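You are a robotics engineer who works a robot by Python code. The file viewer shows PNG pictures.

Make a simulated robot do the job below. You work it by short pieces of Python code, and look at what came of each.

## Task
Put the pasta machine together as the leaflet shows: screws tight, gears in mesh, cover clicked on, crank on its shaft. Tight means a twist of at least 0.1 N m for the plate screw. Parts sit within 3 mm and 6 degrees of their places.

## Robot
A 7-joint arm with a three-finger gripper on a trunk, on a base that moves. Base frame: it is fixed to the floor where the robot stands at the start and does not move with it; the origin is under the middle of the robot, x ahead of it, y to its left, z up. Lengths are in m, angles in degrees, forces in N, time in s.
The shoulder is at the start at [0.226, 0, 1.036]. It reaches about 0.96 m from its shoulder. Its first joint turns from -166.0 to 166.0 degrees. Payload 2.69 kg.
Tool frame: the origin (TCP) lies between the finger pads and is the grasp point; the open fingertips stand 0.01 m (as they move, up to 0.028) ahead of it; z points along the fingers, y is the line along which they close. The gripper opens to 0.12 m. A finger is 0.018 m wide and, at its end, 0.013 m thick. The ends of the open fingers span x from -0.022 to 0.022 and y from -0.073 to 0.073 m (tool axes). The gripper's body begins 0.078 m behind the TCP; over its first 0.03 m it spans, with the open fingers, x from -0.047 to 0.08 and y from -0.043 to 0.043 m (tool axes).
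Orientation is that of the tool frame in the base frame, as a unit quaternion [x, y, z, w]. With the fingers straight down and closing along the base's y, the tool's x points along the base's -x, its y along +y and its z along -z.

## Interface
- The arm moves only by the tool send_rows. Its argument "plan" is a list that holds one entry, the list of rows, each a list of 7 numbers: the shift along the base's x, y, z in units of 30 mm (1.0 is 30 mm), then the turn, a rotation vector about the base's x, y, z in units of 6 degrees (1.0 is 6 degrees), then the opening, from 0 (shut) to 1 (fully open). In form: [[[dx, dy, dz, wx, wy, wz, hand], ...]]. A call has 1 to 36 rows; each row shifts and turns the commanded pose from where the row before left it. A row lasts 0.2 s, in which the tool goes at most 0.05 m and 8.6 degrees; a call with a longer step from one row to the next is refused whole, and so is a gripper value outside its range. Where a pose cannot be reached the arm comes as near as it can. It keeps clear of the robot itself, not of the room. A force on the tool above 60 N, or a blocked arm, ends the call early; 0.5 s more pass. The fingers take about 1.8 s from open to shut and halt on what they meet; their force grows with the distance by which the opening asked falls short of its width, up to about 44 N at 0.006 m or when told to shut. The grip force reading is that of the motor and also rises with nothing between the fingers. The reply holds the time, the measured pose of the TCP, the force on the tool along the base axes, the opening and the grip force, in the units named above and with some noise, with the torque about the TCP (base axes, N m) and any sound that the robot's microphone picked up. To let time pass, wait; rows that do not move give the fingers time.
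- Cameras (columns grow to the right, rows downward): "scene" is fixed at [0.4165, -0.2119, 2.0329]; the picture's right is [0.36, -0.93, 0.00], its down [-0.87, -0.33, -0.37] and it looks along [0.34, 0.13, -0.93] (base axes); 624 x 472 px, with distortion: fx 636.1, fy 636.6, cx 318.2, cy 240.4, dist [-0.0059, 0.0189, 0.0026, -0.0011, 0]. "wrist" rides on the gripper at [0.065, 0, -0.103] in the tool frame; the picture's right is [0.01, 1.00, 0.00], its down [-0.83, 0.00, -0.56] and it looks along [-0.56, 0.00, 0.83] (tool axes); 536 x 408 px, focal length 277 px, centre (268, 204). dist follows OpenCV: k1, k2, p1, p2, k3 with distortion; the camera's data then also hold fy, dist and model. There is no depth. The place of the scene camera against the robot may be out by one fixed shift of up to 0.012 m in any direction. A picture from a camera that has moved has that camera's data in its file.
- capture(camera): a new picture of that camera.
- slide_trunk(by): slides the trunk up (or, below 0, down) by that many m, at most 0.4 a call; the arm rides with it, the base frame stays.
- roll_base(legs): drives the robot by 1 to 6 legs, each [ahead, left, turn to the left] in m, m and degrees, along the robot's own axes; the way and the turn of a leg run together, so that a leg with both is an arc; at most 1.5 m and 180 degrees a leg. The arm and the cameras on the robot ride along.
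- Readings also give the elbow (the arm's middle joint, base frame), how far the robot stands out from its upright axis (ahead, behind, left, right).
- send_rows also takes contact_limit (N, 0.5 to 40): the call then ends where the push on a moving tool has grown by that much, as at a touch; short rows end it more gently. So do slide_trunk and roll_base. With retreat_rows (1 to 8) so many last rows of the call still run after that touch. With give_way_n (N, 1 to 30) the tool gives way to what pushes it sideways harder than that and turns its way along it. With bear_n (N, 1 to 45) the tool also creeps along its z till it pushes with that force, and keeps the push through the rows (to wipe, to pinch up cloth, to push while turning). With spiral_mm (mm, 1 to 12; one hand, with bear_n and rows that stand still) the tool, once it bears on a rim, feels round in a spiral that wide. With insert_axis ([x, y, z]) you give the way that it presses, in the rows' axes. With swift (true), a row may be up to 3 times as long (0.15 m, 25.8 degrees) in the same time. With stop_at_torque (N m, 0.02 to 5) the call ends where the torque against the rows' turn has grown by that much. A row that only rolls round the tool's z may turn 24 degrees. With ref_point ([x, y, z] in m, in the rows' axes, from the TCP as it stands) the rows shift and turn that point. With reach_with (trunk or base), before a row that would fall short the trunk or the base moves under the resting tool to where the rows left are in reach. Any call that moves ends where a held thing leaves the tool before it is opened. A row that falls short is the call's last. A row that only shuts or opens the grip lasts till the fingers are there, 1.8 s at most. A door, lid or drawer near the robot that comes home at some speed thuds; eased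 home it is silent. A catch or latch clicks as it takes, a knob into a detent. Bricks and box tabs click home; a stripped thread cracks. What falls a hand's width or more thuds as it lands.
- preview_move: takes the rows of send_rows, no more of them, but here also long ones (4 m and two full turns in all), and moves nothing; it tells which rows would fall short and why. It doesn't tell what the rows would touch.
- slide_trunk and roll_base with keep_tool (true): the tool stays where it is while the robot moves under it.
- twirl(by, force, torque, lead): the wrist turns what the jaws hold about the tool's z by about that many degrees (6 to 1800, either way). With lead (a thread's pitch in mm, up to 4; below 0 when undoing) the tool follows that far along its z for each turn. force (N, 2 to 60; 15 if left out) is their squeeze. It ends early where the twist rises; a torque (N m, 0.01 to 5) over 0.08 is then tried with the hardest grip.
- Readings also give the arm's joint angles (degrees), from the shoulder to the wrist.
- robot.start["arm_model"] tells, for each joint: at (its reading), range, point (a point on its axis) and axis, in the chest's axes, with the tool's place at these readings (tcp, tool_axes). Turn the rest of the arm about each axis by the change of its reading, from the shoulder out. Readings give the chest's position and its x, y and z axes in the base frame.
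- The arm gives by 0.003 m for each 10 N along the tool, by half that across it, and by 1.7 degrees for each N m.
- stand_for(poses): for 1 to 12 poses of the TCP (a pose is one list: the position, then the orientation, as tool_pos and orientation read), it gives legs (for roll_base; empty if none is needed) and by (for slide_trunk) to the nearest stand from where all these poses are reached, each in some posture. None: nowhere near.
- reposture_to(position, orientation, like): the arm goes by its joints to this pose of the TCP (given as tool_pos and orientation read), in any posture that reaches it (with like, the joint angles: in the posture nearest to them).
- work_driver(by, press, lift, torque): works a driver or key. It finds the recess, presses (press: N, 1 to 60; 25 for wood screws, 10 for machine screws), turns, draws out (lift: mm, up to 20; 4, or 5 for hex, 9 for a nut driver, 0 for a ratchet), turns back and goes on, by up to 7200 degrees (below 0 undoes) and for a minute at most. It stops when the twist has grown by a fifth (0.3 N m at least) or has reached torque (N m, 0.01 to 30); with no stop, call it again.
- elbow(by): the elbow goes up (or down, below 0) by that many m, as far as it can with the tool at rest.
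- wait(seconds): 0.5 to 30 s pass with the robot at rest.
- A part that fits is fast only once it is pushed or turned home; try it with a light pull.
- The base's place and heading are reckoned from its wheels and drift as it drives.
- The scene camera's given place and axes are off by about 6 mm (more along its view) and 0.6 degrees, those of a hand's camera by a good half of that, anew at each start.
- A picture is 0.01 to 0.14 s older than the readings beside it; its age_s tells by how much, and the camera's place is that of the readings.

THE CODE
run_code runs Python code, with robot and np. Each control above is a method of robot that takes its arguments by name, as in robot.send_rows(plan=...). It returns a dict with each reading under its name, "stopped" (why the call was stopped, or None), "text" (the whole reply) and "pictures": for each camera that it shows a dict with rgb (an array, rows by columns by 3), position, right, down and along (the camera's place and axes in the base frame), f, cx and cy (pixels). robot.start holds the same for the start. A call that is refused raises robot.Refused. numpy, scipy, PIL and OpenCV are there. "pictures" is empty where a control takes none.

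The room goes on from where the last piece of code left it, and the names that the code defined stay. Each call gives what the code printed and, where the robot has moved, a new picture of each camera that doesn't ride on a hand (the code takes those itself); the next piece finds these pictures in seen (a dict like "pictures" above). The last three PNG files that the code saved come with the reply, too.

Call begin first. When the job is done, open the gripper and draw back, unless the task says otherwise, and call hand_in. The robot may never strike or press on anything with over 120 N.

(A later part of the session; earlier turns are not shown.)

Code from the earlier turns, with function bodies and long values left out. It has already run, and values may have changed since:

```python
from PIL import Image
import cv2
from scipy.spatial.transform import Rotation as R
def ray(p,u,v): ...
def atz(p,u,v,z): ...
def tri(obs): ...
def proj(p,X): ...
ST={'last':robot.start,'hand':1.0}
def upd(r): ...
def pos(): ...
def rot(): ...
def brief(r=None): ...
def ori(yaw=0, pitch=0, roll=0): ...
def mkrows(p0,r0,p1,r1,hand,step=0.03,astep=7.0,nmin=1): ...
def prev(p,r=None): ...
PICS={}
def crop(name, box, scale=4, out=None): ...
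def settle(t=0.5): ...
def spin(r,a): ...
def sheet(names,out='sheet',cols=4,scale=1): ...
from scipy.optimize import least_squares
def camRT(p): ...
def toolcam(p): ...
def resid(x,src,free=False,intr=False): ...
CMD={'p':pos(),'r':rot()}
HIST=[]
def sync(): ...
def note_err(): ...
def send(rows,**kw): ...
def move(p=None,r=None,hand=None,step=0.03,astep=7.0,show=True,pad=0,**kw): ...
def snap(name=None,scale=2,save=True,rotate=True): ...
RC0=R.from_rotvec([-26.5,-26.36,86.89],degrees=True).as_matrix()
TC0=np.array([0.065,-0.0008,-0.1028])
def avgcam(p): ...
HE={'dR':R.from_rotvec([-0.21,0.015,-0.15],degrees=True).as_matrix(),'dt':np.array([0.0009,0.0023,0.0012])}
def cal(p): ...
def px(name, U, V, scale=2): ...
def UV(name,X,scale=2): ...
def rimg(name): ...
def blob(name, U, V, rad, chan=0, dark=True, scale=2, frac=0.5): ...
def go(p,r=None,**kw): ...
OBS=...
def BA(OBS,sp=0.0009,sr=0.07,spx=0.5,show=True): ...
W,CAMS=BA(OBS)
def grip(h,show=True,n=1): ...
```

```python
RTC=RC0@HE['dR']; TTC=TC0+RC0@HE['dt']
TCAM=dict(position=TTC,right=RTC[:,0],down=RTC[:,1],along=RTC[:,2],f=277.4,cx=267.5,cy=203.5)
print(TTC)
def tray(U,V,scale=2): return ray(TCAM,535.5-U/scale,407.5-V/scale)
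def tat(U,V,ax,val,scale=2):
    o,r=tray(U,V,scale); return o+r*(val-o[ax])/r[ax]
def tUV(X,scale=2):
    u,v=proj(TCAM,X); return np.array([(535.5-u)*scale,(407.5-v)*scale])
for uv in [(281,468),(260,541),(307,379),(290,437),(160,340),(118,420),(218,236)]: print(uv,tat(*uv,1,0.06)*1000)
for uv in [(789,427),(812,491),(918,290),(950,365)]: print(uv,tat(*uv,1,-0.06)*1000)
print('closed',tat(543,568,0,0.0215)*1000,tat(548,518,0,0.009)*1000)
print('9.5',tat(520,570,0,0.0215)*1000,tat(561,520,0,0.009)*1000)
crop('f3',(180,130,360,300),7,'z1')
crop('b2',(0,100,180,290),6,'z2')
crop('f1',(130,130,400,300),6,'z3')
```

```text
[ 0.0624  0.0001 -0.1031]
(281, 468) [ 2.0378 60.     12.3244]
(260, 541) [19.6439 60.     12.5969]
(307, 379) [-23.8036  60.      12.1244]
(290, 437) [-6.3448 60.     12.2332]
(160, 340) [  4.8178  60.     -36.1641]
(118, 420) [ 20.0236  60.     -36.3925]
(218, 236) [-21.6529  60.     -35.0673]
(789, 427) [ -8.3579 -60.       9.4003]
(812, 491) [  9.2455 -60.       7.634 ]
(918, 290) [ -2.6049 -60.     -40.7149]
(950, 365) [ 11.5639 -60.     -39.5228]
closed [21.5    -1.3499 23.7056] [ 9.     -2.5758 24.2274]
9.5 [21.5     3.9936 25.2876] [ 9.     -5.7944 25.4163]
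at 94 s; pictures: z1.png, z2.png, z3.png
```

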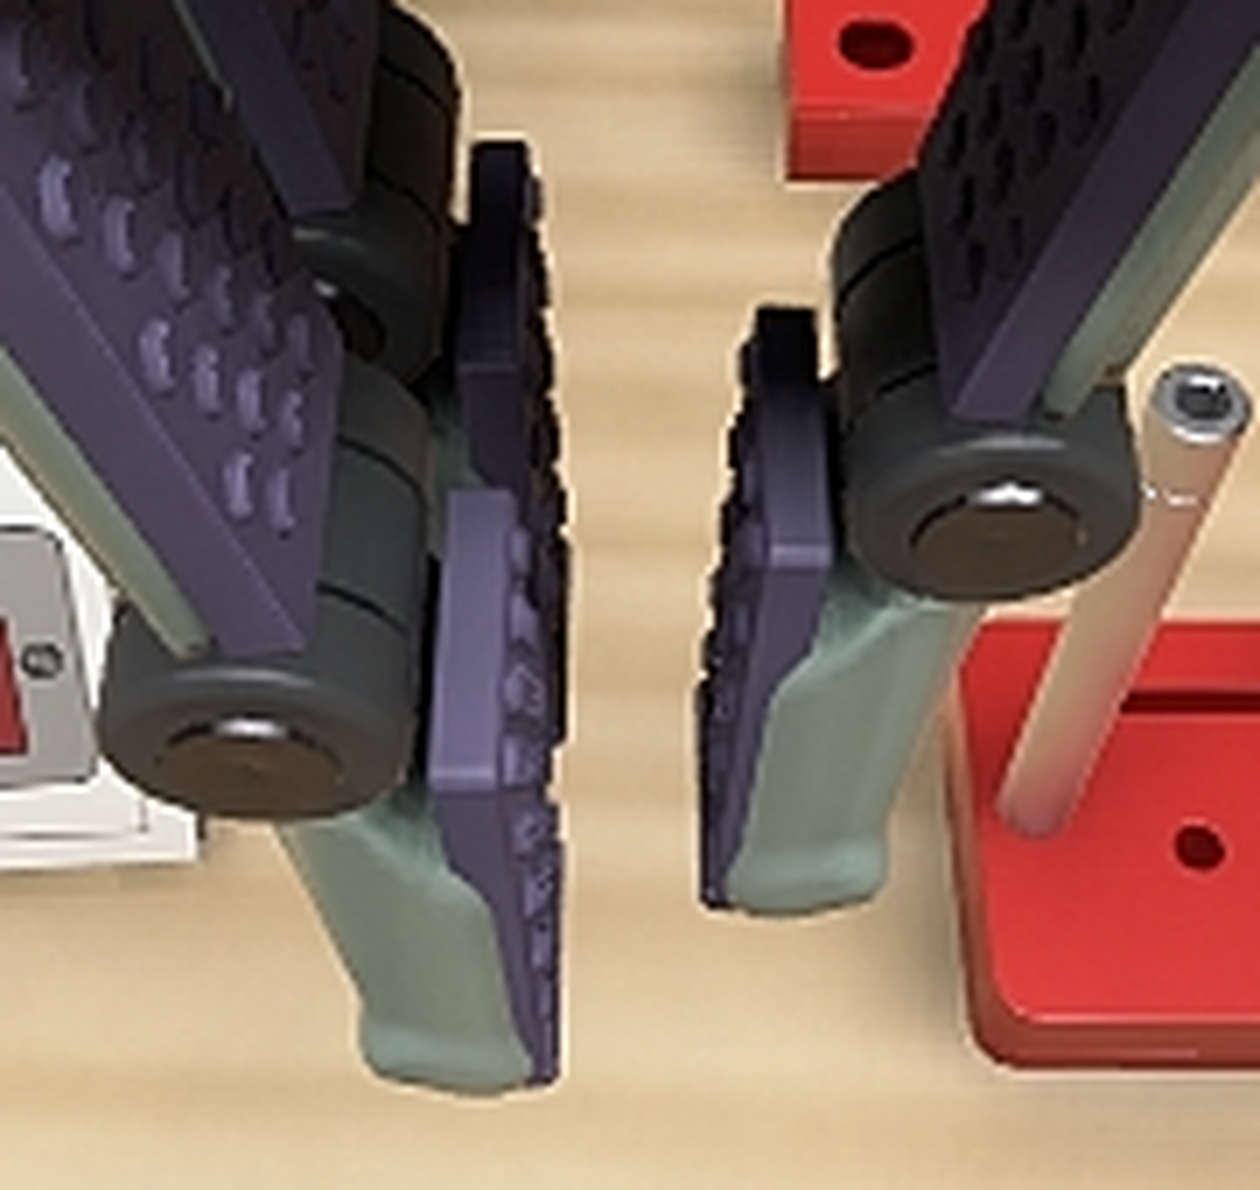

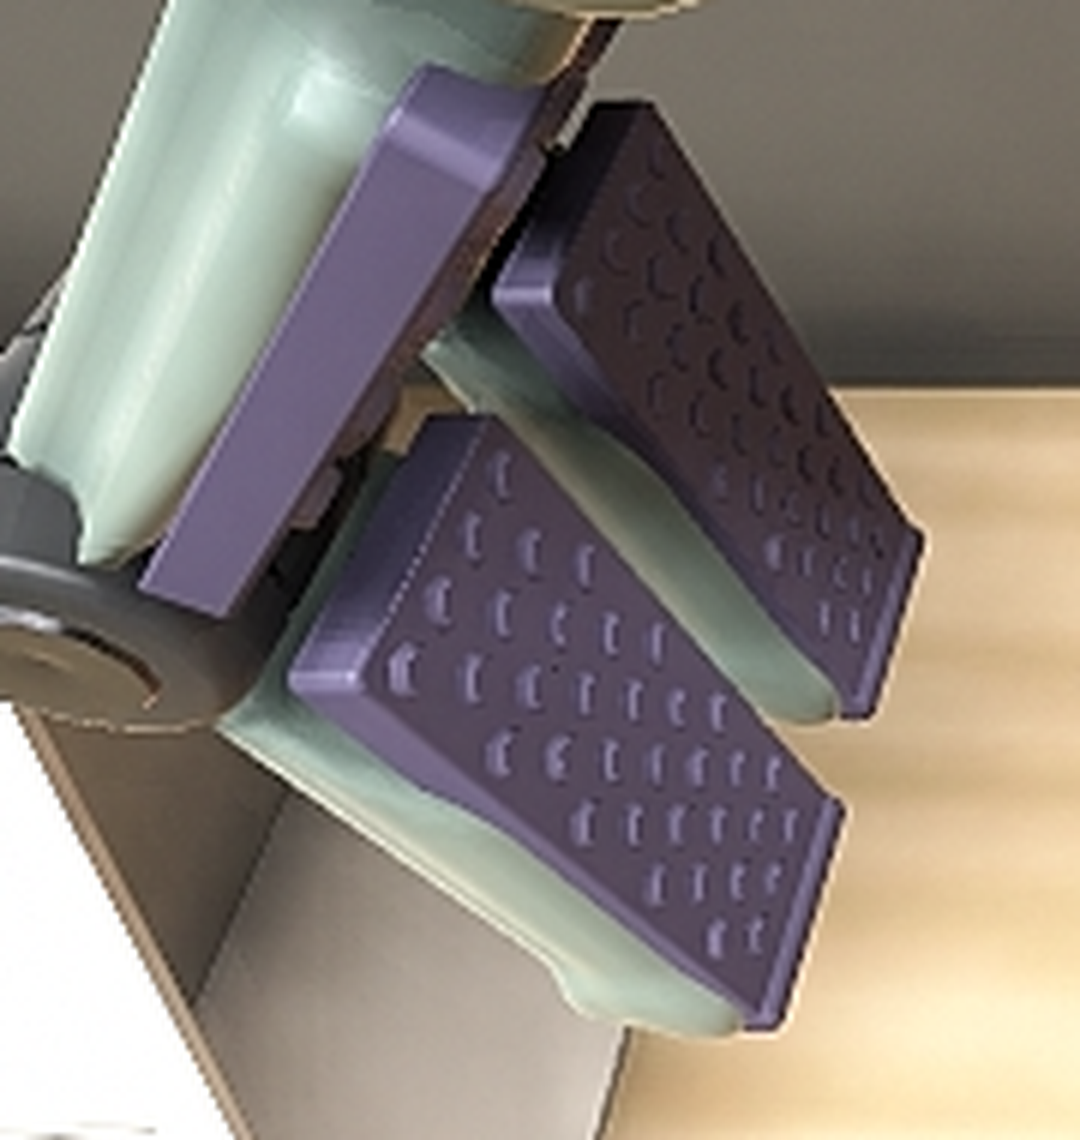

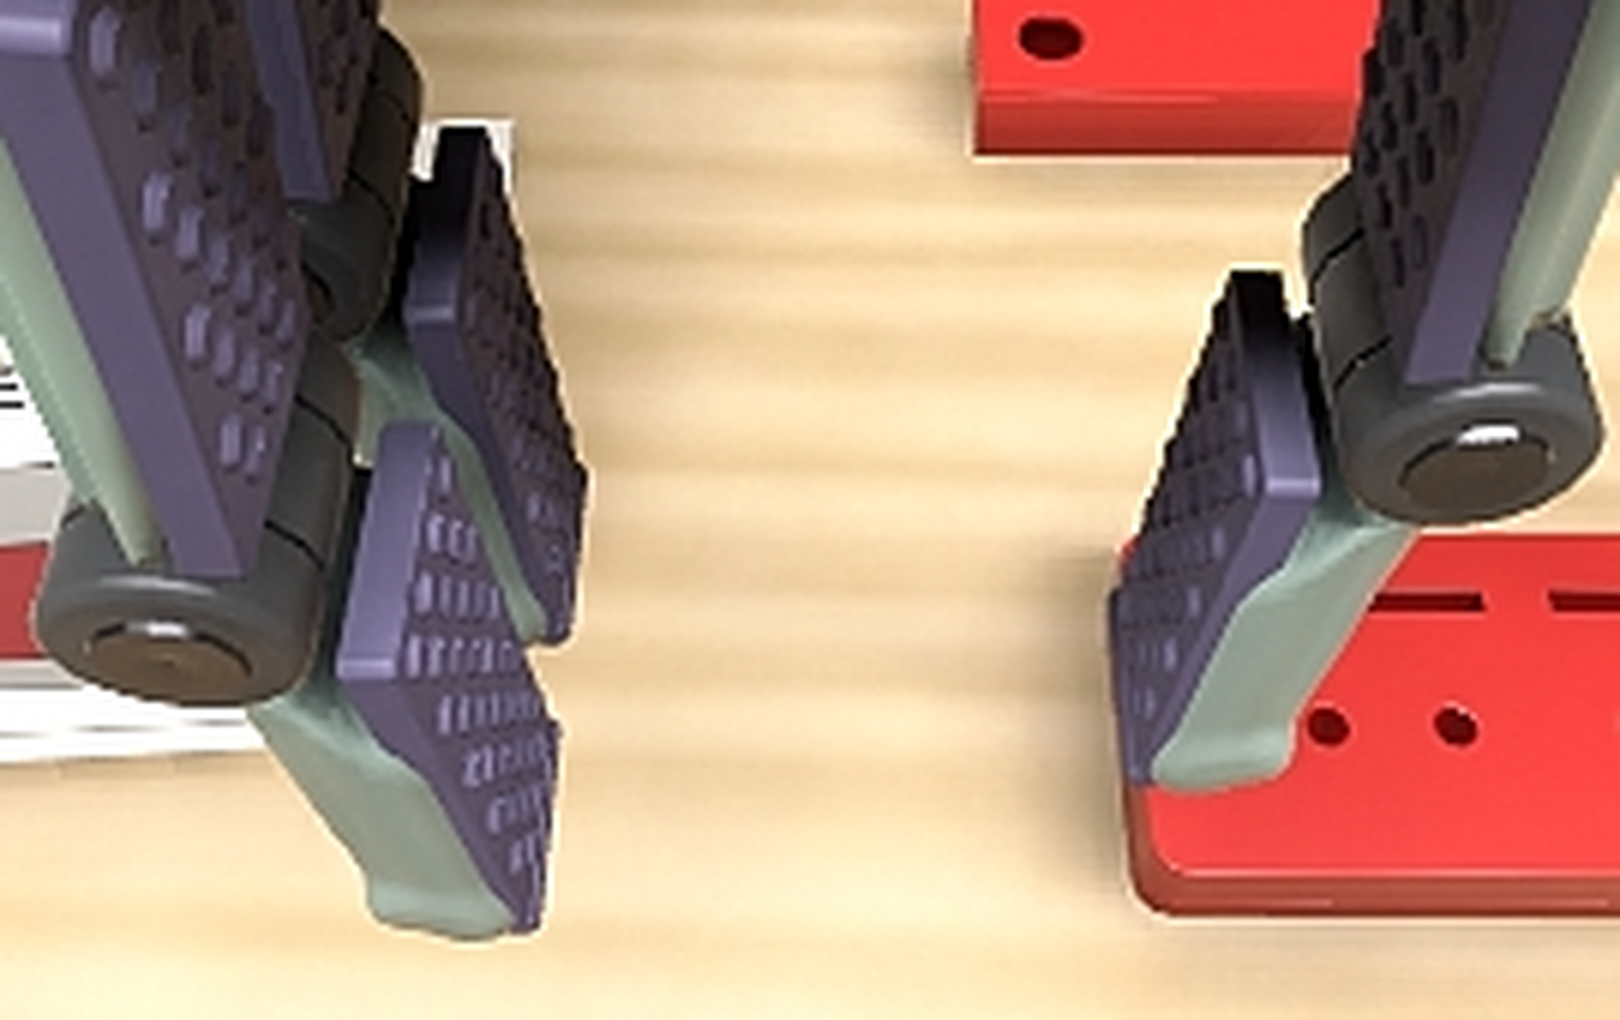

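```python
def setHE(T):
    global TTC,TCAM
    TTC=np.array(T); HE['dt']=RC0.T@(TTC-TC0)
    TCAM=dict(position=TTC,right=RTC[:,0],down=RTC[:,1],along=RTC[:,2],f=277.4,cx=267.5,cy=203.5)
setHE([0.0632,0.0010,-0.1034])
for w_,uv in [(120,(260,541)),(84,(360,561)),(48,(441.5,571)),(24,(490.7,571)),(9.5,(520,570)),(0,(543,568))]: print(w_,tat(*uv,0,0.0215)*1000)
W,CAMS=BA(OBS,show=False)
for k in('h1','h2','h3','h4','pL','pR','tD','tP','tC1','tC2','bdFL'): print(k,W[k])
def projN(c,X):
    d=np.atleast_2d(X)-c['position']; z=d@c['along']
    u=c['cx']+c['f']*(d@c['right'])/z; v=c['cy']+c['f']*(d@c['down'])/z
    return np.c_[535.5-u,407.5-v]     # continuous coordinates in the rotated picture
def overlay(name,curves,box=None,scale=4,out='ov',cam=None,pts=None,gain=1.0):
    c=cam or cal(PICS[name]); box=box or (0,0,536,408)
    a=PICS[name]['rgb'][::-1,::-1]
    if gain!=1.0: a=(255*(a/255.)**gain).astype(np.uint8)
    im=Image.fromarray(np.ascontiguousarray(a)).crop(box); im=np.array(im.resize((im.width*scale,im.height*scale),Image.LANCZOS))
    cols=[(0,255,0),(0,160,255),(255,0,255),(255,160,0)]
    for i,cv_ in enumerate(curves):
        q=(projN(c,cv_)-box[:2])*scale-0.5
        if len(q)==1: cv2.drawMarker(im,tuple(int(round(t)) for t in q[0]),cols[i%4],cv2.MARKER_CROSS,14,1)
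        else: cv2.polylines(im,[np.round(q*16).astype(np.int32)],False,cols[i%4],1,cv2.LINE_AA,4)
    if pts is not None:
        for q in (np.array(pts)-box[:2])*scale-0.5: cv2.circle(im,tuple(int(round(t)) for t in q),1,(255,255,0),-1)
    if out: Image.fromarray(im).save(out+'.png')
    return im
def circ(c,r,a0=0,a1=360,n=40,M=np.eye(3)):
    t=np.radians(np.linspace(a0,a1,n)); return np.array(c)+np.c_[r*np.cos(t),r*np.sin(t),0*t]@M.T
def seg(a,b,n=20): return np.linspace(np.array(a,float),np.array(b,float),n)
def sil(cam,a,b,r,n=20):
    a=np.array(a);b=np.array(b);ax=(b-a)/np.linalg.norm(b-a); v=cam['position']-a; v=v-ax*(v@ax); D=np.linalg.norm(v); v/=D; e=np.cross(ax,v)
    o=[r*(v*r/D+s*e*np.sqrt(1-(r/D)**2)) for s in(1,-1)]
    return [seg(a+q,b+q,n) for q in o]
from scipy.ndimage import map_coordinates, gaussian_filter
def edges(name,cam,curves,rng=3.0,thr=8,sig=0.6,maskf=None):
    im=rimg(name); im=np.stack([gaussian_filter(im[...,k],sig) for k in range(3)],-1)
    out=[]
    for ci,cv_ in enumerate(curves):
        q=projN(cam,cv_); t=np.gradient(q,axis=0); t/=np.linalg.norm(t,axis=1)[:,None]+1e-12; nrm=np.c_[t[:,1],-t[:,0]]
        s=np.arange(-rng-0.5,rng+0.51,0.125); P=q[:,None,:]+s[None,:,None]*nrm[:,None,:]
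        v=np.stack([map_coordinates(im[...,k],[P[...,1]-.5,P[...,0]-.5],order=3,mode='nearest') for k in range(3)],-1)
        g=np.linalg.norm(v[:,8:]-v[:,:-8],axis=2); ss=s[4:-4]
        for i in range(len(q)):
            if not(3<q[i,0]<533 and 3<q[i,1]<405): continue
            if maskf is not None and not maskf(q[i]): continue
            j=np.argmax(g[i]*np.exp(-0.5*(ss/(rng*1.2))**2))
            while 0<j<len(ss)-1 and max(g[i,j-1],g[i,j+1])>g[i,j]: j+=1 if g[i,j+1]>g[i,j-1] else -1
            if g[i,j]<thr or j in(0,len(ss)-1): continue
            out.append((ci,i,q[i]+ss[j]*nrm[i],nrm[i]))
    return out
def fit(names_,model,x0,sig0,rngs=(5,3,2,1.5),cams=None,thr=8,maskf=None,show=True):
    # model(x,cam)->curves ; x0 and sig0: prior
    if isinstance(names_,str): names_=[names_]
    cams=cams or [cal(PICS[n]) for n in names_]; x0=np.array(x0,float); sig0=np.array(sig0,float); x=x0.copy()
    for rng in rngs:
        E=[edges(n,c,model(x,c),rng,thr,maskf=maskf) for n,c in zip(names_,cams)]
        def f(y):
            xx=x0+y*sig0; o=[]
            for c,e in zip(cams,E):
                Q=[projN(c,cv_) for cv_ in model(xx,c)]
                o+=[((Q[ci][i]-p)@nn)/0.3 for ci,i,p,nn in e]
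            return np.r_[o,y]
        s=least_squares(f,(x-x0)/sig0,loss='cauchy',f_scale=max(1.0,rng/2),diff_step=None,x_scale=1.0)
        x=x0+s.x*sig0
    r=s.fun[:-len(x)]*0.3
    if show: print('fit n',len(r),'med|r| %.2f'%np.median(np.abs(r)),'inl %.2f'%np.mean(np.abs(r)<0.6),x)
    return x,[[p for _,_,p,_ in e] for e in E]
grip(0.55,show=False)
go([0.938,-0.211,1.02],ori(94,0),pad=2); snap('p1')
```

```text
120 [21.5    59.3739  9.3536]
84 [21.5    41.5132 21.7335]
48 [21.5    23.7794 28.5932]
24 [21.5    11.9778 28.3166]
9.5 [21.5     4.9549 27.3983]
0 [21.5    -0.4898 25.7863]
h1 [ 1.1105 -0.2977  0.8031]
h2 [ 1.1126 -0.3244  0.803 ]
h3 [ 1.1155 -0.3633  0.8031]
h4 [ 1.1175 -0.3901  0.803 ]
pL [ 1.1168 -0.2686  0.9226]
pR [ 1.1276 -0.4174  0.9233]
tD [ 0.9374 -0.2104  0.9669]
tP [ 0.9278 -0.0933  0.9494]
tC1 [ 0.9329 -0.151   0.9456]
tC2 [ 0.942  -0.2699  0.9456]
bdFL [ 0.7268 -0.0707  0.7997]
t98 p [ 0.9378 -0.2092  1.0222] z [ 0.007  0.002 -1.   ] yaw 94.3 F [-0.6, 1.0, 0.1] T [-0.03, 0.03, 0.02] w 0.0657 ff 0.0 J [-69.9, 114.7, 70.5, 112.5, 60.0, 96.9, 36.8] | None ['mean force: [-0.49, -0.52, 0.16]', "joints allow a turn about the tool's z of: [140.0, -30.0]"]
at 99 s; pictures: scene, p1.png
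```

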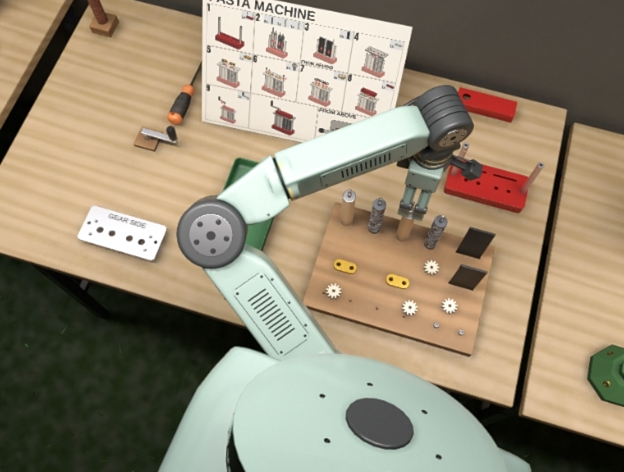

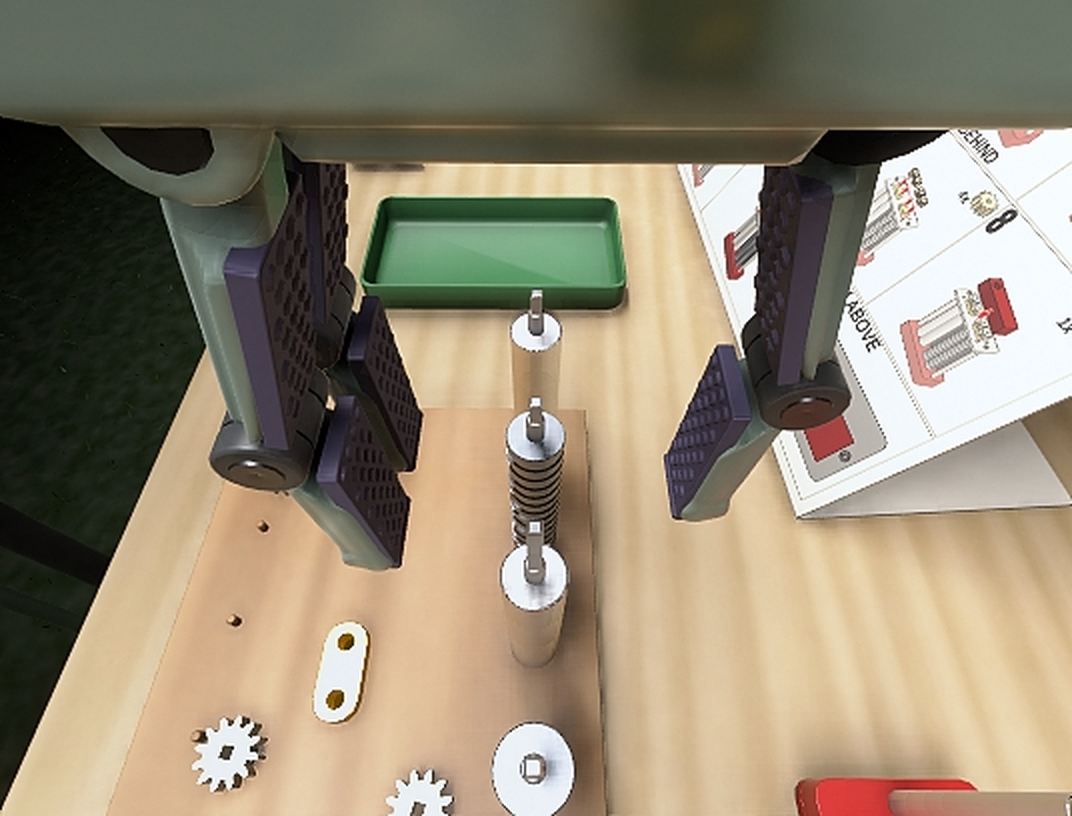

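```python
def m_rollers(x,cam):
    o=[]
    for i in range(4):
        c=[x[0]+np.sin(x[2])*0.06*(i-2),x[1]-np.cos(x[2])*0.06*(i-2),x[3]]
        o.append(circ(c,x[4],n=36))
    return o
vs=['p1','r1','r2','r3','g1','b0']
x,pts=fit(vs,m_rollers,[0.9374,-0.2104,np.radians(4.3),0.92,0.0125],[.003,.003,.02,.005,.001])
RB=x.copy()
overlay('p1',m_rollers(x,None),(200,130,340,408),4,'ov1',pts=pts[0])
overlay('r2',m_rollers(x,None),(150,270,480,360),5,'ov2',pts=pts[2])
for n in vs: fit(n,m_rollers,x,[.003,.003,.02,.00001,.00001])
```

```text
fit n 714 med|r| 0.39 inl 0.68 [ 0.9373 -0.2109  0.0767  0.9216  0.0123]
fit n 131 med|r| 0.27 inl 0.80 [ 0.9365 -0.2102  0.0774  0.9216  0.0123]
fit n 118 med|r| 0.26 inl 0.85 [ 0.9371 -0.2109  0.0729  0.9216  0.0126]
fit n 136 med|r| 0.27 inl 0.85 [ 0.9375 -0.2111  0.0751  0.9216  0.0121]
fit n 103 med|r| 0.35 inl 0.74 [ 0.9376 -0.2108  0.0781  0.9216  0.0123]
fit n 126 med|r| 0.26 inl 0.70 [ 0.9365 -0.2102  0.071   0.9216  0.0127]
fit n 139 med|r| 0.25 inl 0.82 [ 0.9373 -0.2109  0.0759  0.9216  0.0121]
at 99 s; pictures: ov1.png, ov2.png
```

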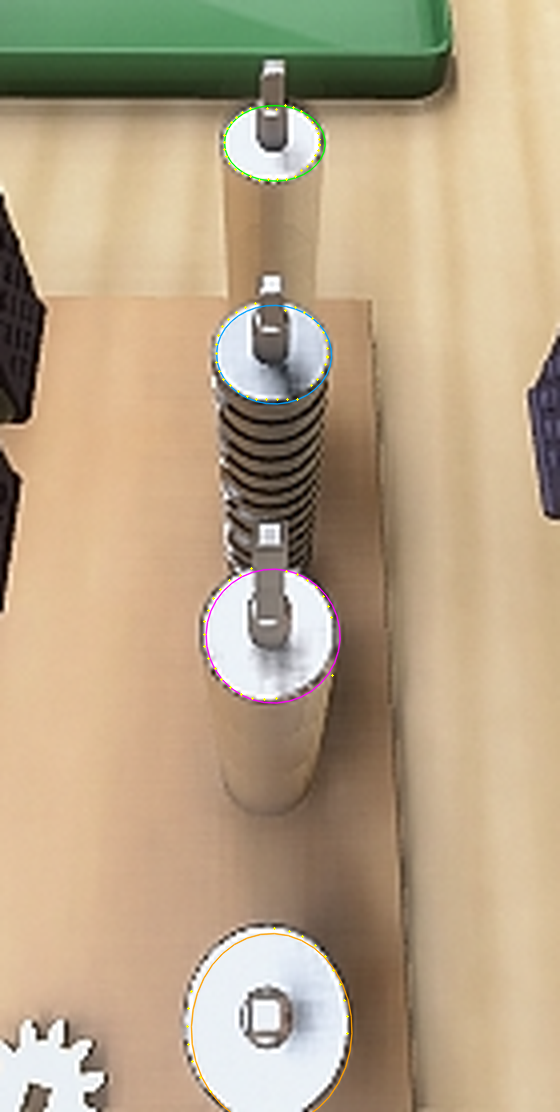

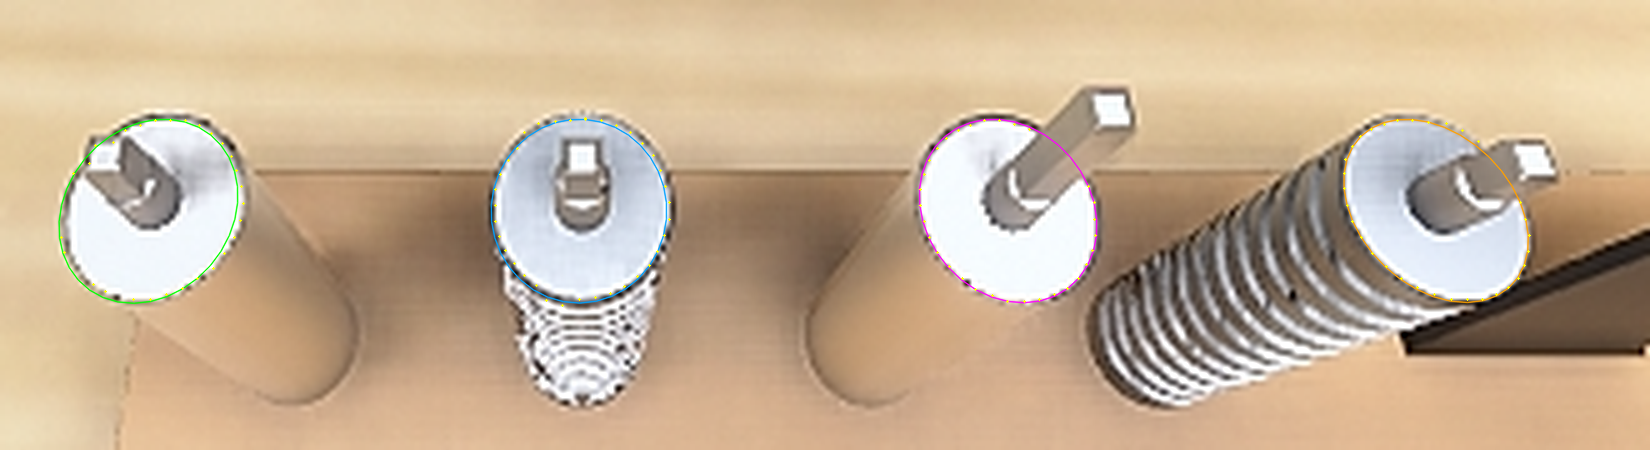

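```python
def Rz(a): return R.from_euler('z',a).as_matrix()
o=(W['h2']+W['h3'])/2; yaw=np.arctan2((W['h4']-W['h1'])[0],-(W['h4']-W['h1'])[1]); print(o,np.degrees(yaw))
def toM(X): return (Rz(yaw).T@(X-o))*1000
print(toM(W['pL']),toM(W['pR']))
for uv in [(365,578),(470,578),(365,589),(470,589),(500,578),(605,578),(500,589),(605,589),(480,548),(480,729),(295,650),(668,650)]:
    print(uv,toM(atz(*px('b3',*uv),o[2])))
def rrect(x0,x1,y0,y1,r,z=0,n=14):
    return [seg([x0,y0+r,z],[x0,y1-r,z],2*n),seg([x1,y0+r,z],[x1,y1-r,z],2*n),seg([x0+r,y0,z],[x1-r,y0,z],n),seg([x0+r,y1,z],[x1-r,y1,z],n)]
def base_curves(s):
    hr,px_,pz,pr,sx0,sx1,sy0,sy1,bx0,bx1,by=s
    o=[circ([0,y,0],hr,n=14) for y in(0.0465,0.0195,-0.0195,-0.0465)]
    o+=[circ([px_,y,pz],pr,n=20) for y in(0.075,-0.075)]
    for sg in(1,-1):
        o+=[seg([sx,sg*(sy0+.003),0],[sx,sg*(sy1-.003),0],10) for sx in(sx0,sx1)]
        o+=[seg([sx0+.0015,sg*sy,0],[sx1-.0015,sg*sy,0],3) for sy in(sy0,sy1)]
    o+=rrect(bx0,bx1,-by,by,0.012)
    return o
def m_base_full(x,cam): return [c@Rz(x[3]).T+x[:3] for c in base_curves(x[4:])]
x0=np.r_[o,yaw,0.0044,0.004,0.120,0.006,0.030,0.036,0.007,0.058,-0.033,0.054,0.089]
x,pts=fit(['b1','b2','b3','r3','b0'],m_base_full,x0,[.002]*3+[.02]+[.002]*11)
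overlay('b3',m_base_full(x,None),(70,240,380,380),5,'ov1',pts=pts[2])
overlay('b2',m_base_full(x,None),(200,290,536,408),5,'ov2',pts=pts[1])
```

```text
[ 1.1141 -0.3439  0.803 ] 4.343469274016849
[  8.392   74.8552 119.566 ] [  7.9135 -74.3082 120.2835]
(365, 578) [33.1845 58.4495  0.    ]
(470, 578) [33.1819  7.047   0.    ]
(365, 589) [27.8591 57.5292  0.    ]
(470, 589) [27.8571  6.6915  0.    ]
(500, 578) [33.1812 -7.6373  0.    ]
(605, 578) [ 33.1786 -59.0249   0.    ]
(500, 589) [27.8566 -7.8315  0.    ]
(605, 589) [ 27.8546 -58.6548   0.    ]
(480, 548) [48.3235  3.0103  0.    ]
(480, 729) [-30.9466  -1.4824   0.    ]
(295, 650) [ 0.3283 84.7228  0.    ]
(668, 650) [  0.3321 -85.4795   0.    ]
fit n 1059 med|r| 0.24 inl 0.74 [ 1.1139 -0.3435  0.803   0.0734  0.0042  0.0059  0.1214  0.0038  0.0323  0.0323  0.0072  0.0585 -0.0318  0.0479  0.0857]
at 99 s; pictures: ov1.png, ov2.png
```

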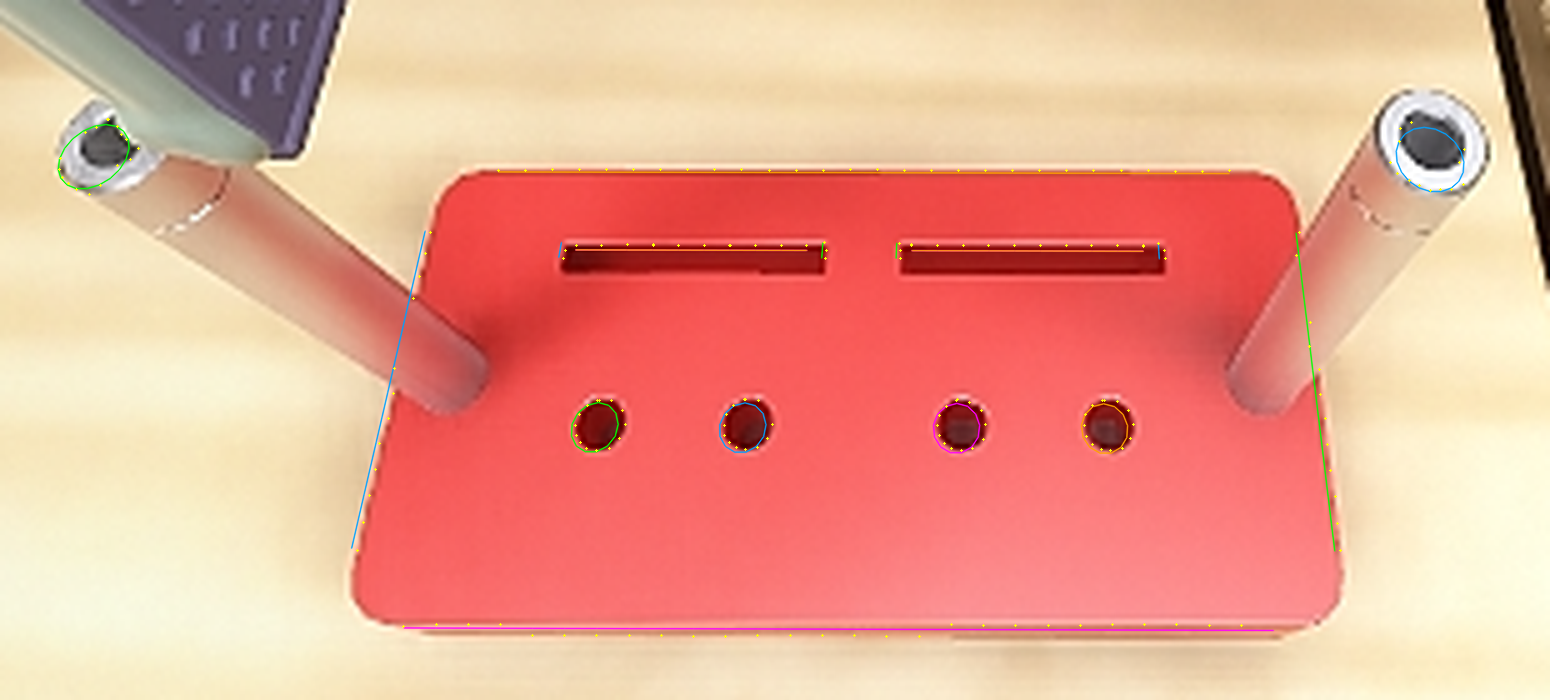

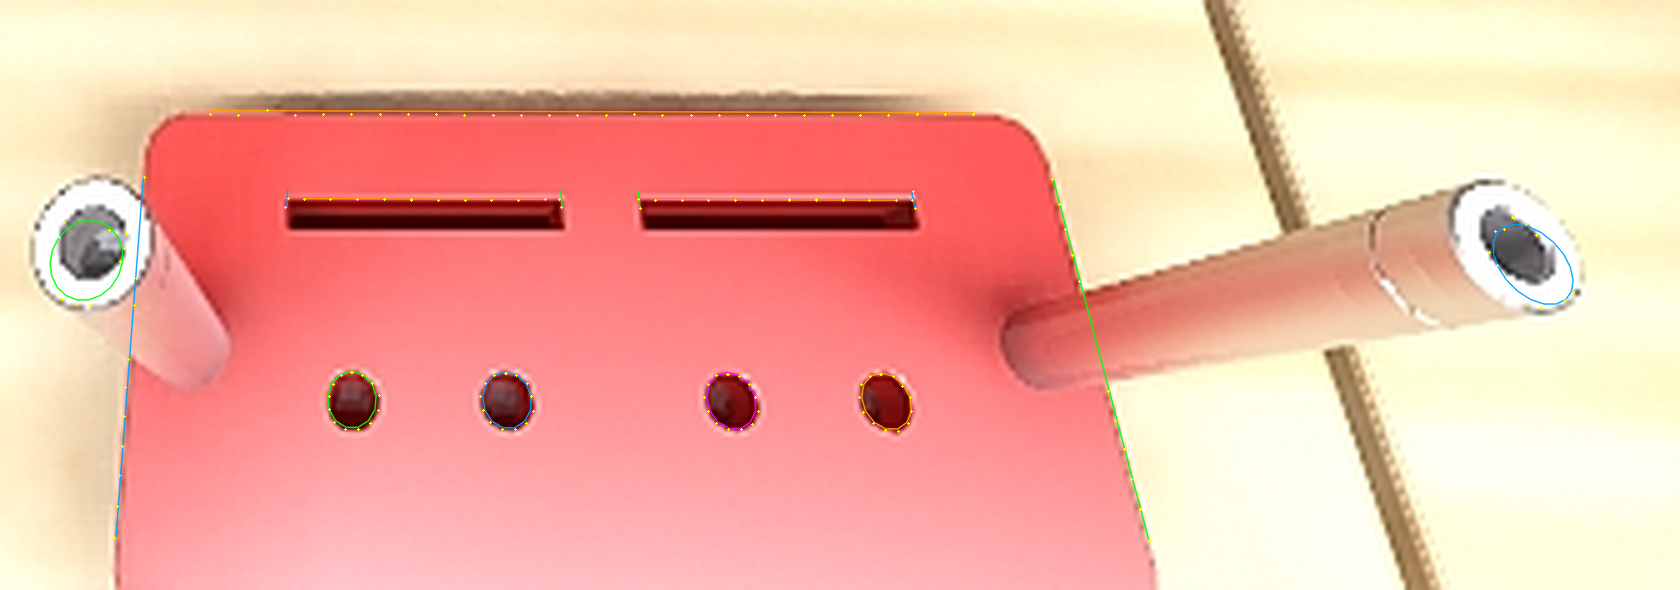

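```python
BS=[0.0045,0.008,0.120,0.006,0.0278,0.0332,0.0073,0.0587,-0.032,0.048,0.085]
MO=np.array([1.1141,-0.3439,0.803]); MY=np.radians(4.3)
def m_base(x,cam): 
    M=R.from_rotvec([x[4],x[5],0]).as_matrix()@Rz(x[3])
    return [c@M.T+x[:3] for c in base_curves(BS)]
for n in ['b1','b2','b3','r3','b0']:
    x,pts=fit(n,m_base,np.r_[MO,MY,0,0],[.002,.002,.002,.01,.002,.002],rngs=(2.5,2,1.5))
    if n=='b2': overlay('b2',m_base(x,None),(200,290,536,408),5,'ov2',pts=pts[0])
def rpos(i): return np.array([RB[0]+np.sin(RB[2])*0.06*(i-2),RB[1]-np.cos(RB[2])*0.06*(i-2)])
def est():
    # best guess of the true tool position: commanded pose plus the mean of recent errors
    h=np.array(HIST[-3:]); return CMD['p']+h[:,:3].mean(0)
go([*(rpos(2)+[0.0003,-0.0007]),0.96],ori(94.3,0),pad=2); 
go([*(rpos(2)+[0.0003,-0.0007]),0.918],ori(94.3,0),pad=2,step=0.015); snap('p2')
def m_roll(x,cam):
    a=np.array([x[0],x[1],x[2]]); return [circ(a,0.0124,n=36)]
x,pts=fit('p2',m_roll,[*rpos(2),0.9216],[.002,.002,.001])
print(np.array(HIST[-4:])*[1000,1000,1000,1,1,1])
```

```text
fit n 222 med|r| 0.24 inl 0.77 [ 1.1142 -0.3431  0.8024  0.0699 -0.0029  0.005 ]
fit n 199 med|r| 0.25 inl 0.81 [ 1.1133 -0.3437  0.8028  0.0745  0.0015  0.0039]
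fit n 220 med|r| 0.28 inl 0.74 [ 1.1141 -0.3445  0.8036  0.0771  0.0011  0.0015]
fit n 224 med|r| 0.24 inl 0.89 [ 1.1131 -0.3433  0.8037  0.0689 -0.0035  0.0104]
fit n 218 med|r| 0.14 inl 0.91 [ 1.1142 -0.3442  0.8023  0.0722 -0.0029  0.0121]
t100 p [ 0.9387 -0.2096  0.9582] z [ 0.004  0.004 -1.   ] yaw 94.0 F [0.3, -0.8, 0.3] T [0.0, -0.01, 0.0] w 0.0657 ff 0.0 J [-69.9, 110.6, 76.5, 117.7, 65.8, 91.7, 35.0] | None ['mean force: [0.03, 0.05, -0.49]', "joints allow a turn about the tool's z of: [140.0, -50.0]"]
t101 p [ 0.9365 -0.2092  0.9177] z [ 0.004  0.004 -1.   ] yaw 94.0 F [-0.2, -0.1, -0.4] T [0.0, -0.02, 0.01] w 0.0657 ff 0.0 J [-69.8, 108.1, 81.0, 120.5, 70.2, 88.4, 33.7] | None ['mean force: [0.48, -0.35, -0.82]', "joints allow a turn about the tool's z of: [140.0, -80.0]"]
fit n 31 med|r| 0.25 inl 0.81 [ 0.9352 -0.209   0.9187]
[[ 1.2    -1.4    -0.4    -0.2251 -0.1226 -0.1015]
 [-0.2     1.8     2.2     0.0951 -0.4021  0.2962]
 [ 1.0674  1.9819 -1.8     0.2521 -0.2339 -0.3278]
 [-1.1326  2.3819 -0.3     0.2521 -0.2339 -0.3278]]
at 101 s; pictures: scene, ov2.png, p2.png
```

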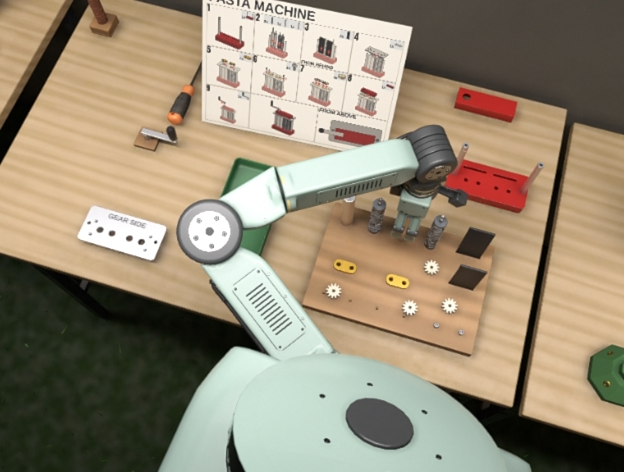

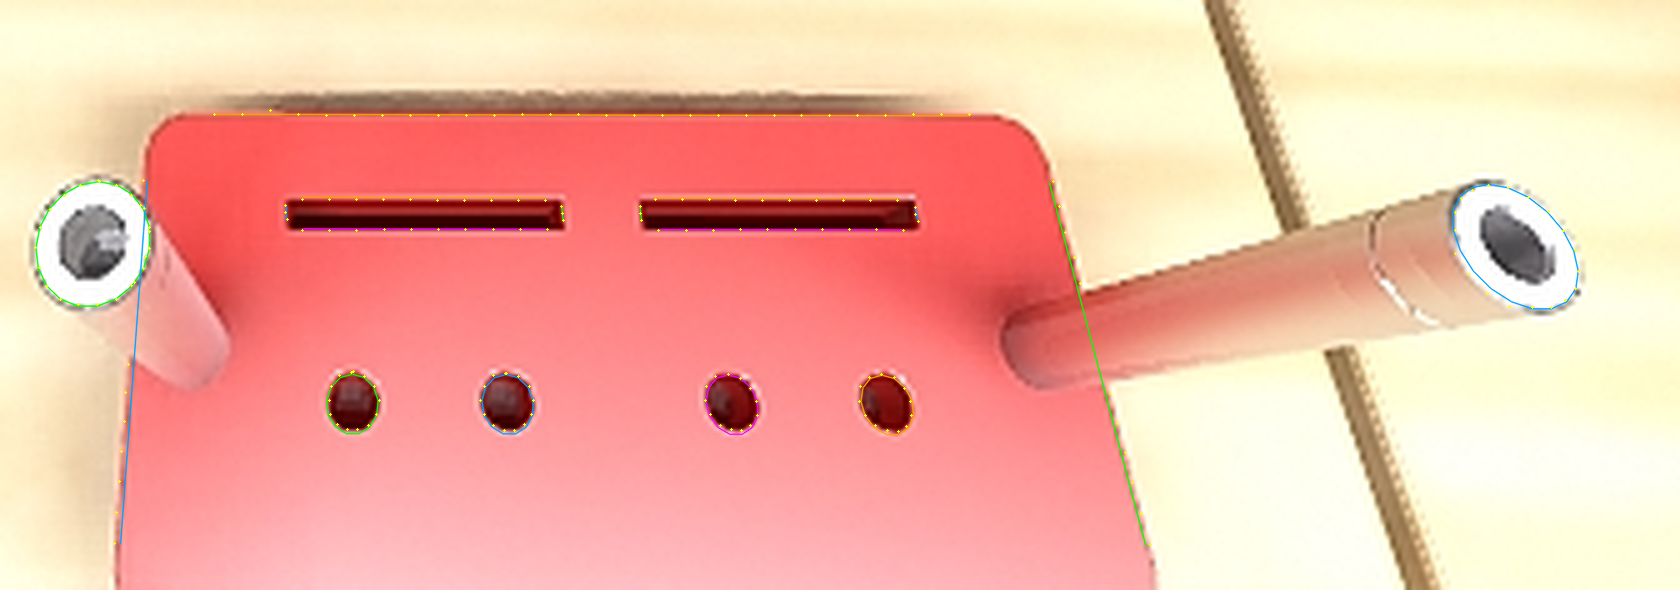

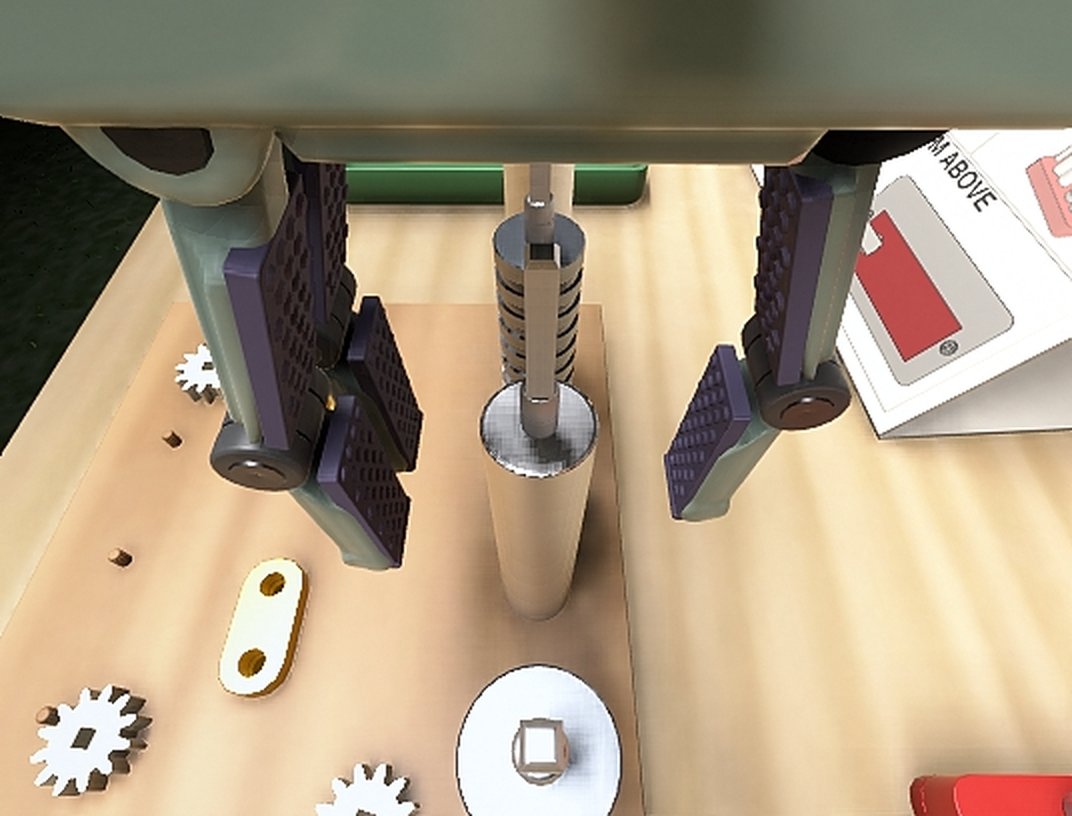

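```python
def fit(names_,model,x0,sig0,rngs=(4,2.5,1.8,1.5),cams=None,thr=8,maskf=None,show=True,xs=None,w=0.5):
    if isinstance(names_,str): names_=[names_]
    cams=cams or [cal(PICS[n]) for n in names_]; x0=np.array(x0,float); sig0=np.array(sig0,float); x=x0.copy() if xs is None else np.array(xs,float)
    for rng in rngs:
        E=[edges(n,c,model(x,c),rng,thr,maskf=maskf) for n,c in zip(names_,cams)]
        def f(y):
            xx=x0+y*sig0; o=[]
            for c,e in zip(cams,E):
                Q=[projN(c,cv_) for cv_ in model(xx,c)]
                o+=[((Q[ci][i]-p)@nn) for ci,i,p,nn in e]
            return np.array(o)
        y=(x-x0)/sig0
        r0=f(y); J=np.array([(f(y+np.eye(len(y))[k]*1e-2)-r0)/1e-2 for k in range(len(y))]).T
        d=np.zeros(len(y))
        for it in range(12):
            r=r0+J@d; c=max(0.4,rng*0.6*0.75**it); wt=1/(1+(r/c)**2)**1.5/(w/0.5*1.0)**2
            A=J.T@(J*wt[:,None])+np.eye(len(y)); d=np.linalg.solve(A,-J.T@(wt*r0)-y)
        x=x0+(y+d)*sig0
    r=r0+J@d
    if show: print('fit n',len(r),'med %.2f'%np.median(np.abs(r)),'inl %.2f'%np.mean(np.abs(r)<0.6),'x*1e3',(x*1000).round(1),'sd',(np.sqrt(np.diag(np.linalg.inv(A)))*sig0*1000).round(1))
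    return x,[[p for _,_,p,_ in e] for e in E]
def m_t3(x,cam):
    return [circ([x[0]+0.06*k,x[1]+x[3]*0.06*k,x[2]+x[4]*0.06*k],x[5],n=48) for k in(-1,0,1)]
x,pts=fit('p2',m_t3,[0,0,-0.003,0,0,0.0125],[.003,.003,.002,.01,.003,.0003],cams=[TCAM])
overlay('p2',m_t3(x,None),(200,90,340,408),4,'ov1',cam=TCAM,pts=pts[0])
def tshift(d): return CMD['p']+CMD['r'].apply(d)
move(tshift([x[0],x[1],0]),pad=2); snap('p3',save=False)
x,pts=fit('p3',m_t3,[0,0,-0.003,0,0,0.0125],[.003,.003,.002,.01,.003,.0003],cams=[TCAM])
```

```text
fit n 117 med 0.22 inl 0.74 x*1e3 [-0.2  0.7 -3.1 -3.9  0.6 12.4] sd [0.1 0.1 0.2 1.6 2.6 0.1]
t101 p [ 0.9366 -0.2091  0.9179] z [ 0.004  0.004 -1.   ] yaw 94.0 F [-0.4, 0.8, 0.7] T [0.02, 0.0, -0.01] w 0.0657 ff 0.1 J [-69.8, 108.1, 80.9, 120.5, 70.2, 88.4, 33.7] | None ['mean force: [0.13, 0.03, 0.47]', "joints allow a turn about the tool's z of: [140.0, -80.0]"]
fit n 117 med 0.24 inl 0.69 x*1e3 [-0.1  0.5 -2.6 -1.7  0.4 12.4] sd [0.1 0.1 0.2 1.7 2.6 0.1]
at 101 s; pictures: scene, ov1.png
```

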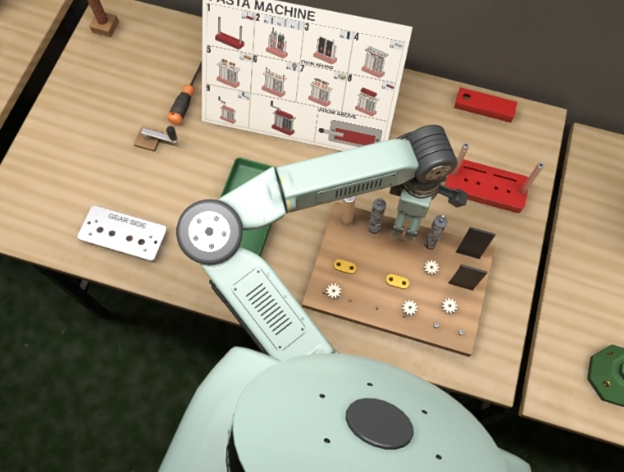

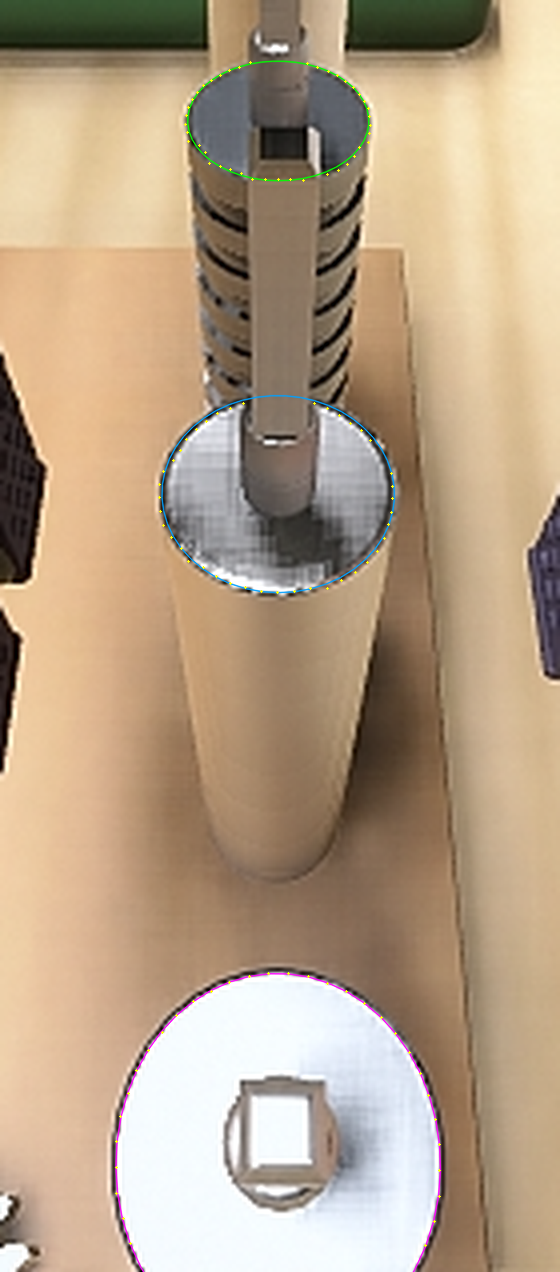

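```python
grip(0.26,show=False); grip(0.2,n=2); grip(0.12,n=4); snap('p4',save=False)
x,pts=fit('p4',m_t3,[0,0,-0.003,0,0,0.0125],[.003,.003,.002,.01,.003,.0003],cams=[TCAM])
move(CMD['p']+[0,0,0.02],step=0.005,pad=2)
move(CMD['p']+[0,0,0.05],step=0.015,pad=2); snap('p5')
```

```text
t103 p [ 0.9366 -0.2091  0.9179] z [ 0.004  0.004 -1.   ] yaw 94.0 F [-1.0, -0.7, 0.5] T [0.0, 0.01, -0.01] w 0.025 ff 4.7 J [-69.8, 108.1, 80.9, 120.5, 70.2, 88.4, 33.7] | None ['mean force: [-0.14, -0.07, -0.02]', "joints allow a turn about the tool's z of: [140.0, -80.0]"]
t105 p [ 0.9366 -0.2091  0.9179] z [ 0.006  0.003 -1.   ] yaw 94.0 F [-0.1, -0.2, 0.5] T [-0.01, -0.01, 0.0] w 0.0247 ff 40.7 J [-69.8, 108.1, 80.9, 120.6, 70.2, 88.3, 33.7] | None ['mean force: [-0.32, 0.07, 0.03]', "joints allow a turn about the tool's z of: [140.0, -80.0]"]
fit n 114 med 0.26 inl 0.71 x*1e3 [-0.1  0.7 -3.  -4.4  0.2 12.4] sd [0.1 0.1 0.3 1.6 2.6 0.1]
t106 p [ 0.9378 -0.2117  0.9375] z [ 0.004  0.004 -1.   ] yaw 94.0 F [1.1, -0.3, -2.4] T [-0.02, -0.01, 0.01] w 0.0247 ff 40.6 J [-69.9, 109.4, 78.5, 119.3, 67.8, 90.1, 34.2] | None ['mean force: [0.19, -0.17, -1.9]', "joints allow a turn about the tool's z of: [140.0, -70.0]"]
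t107 p [ 0.9367 -0.2119  0.9899] z [ 0.004  0.004 -1.   ] yaw 94.0 F [0.4, 0.0, -2.0] T [0.0, 0.0, 0.02] w 0.0247 ff 40.3 J [-69.7, 112.4, 73.3, 115.4, 62.8, 94.4, 35.5] | None ['mean force: [-0.21, 0.05, -1.67]', "joints allow a turn about the tool's z of: [140.0, -40.0]"]
at 107 s; pictures: scene, p5.png
```

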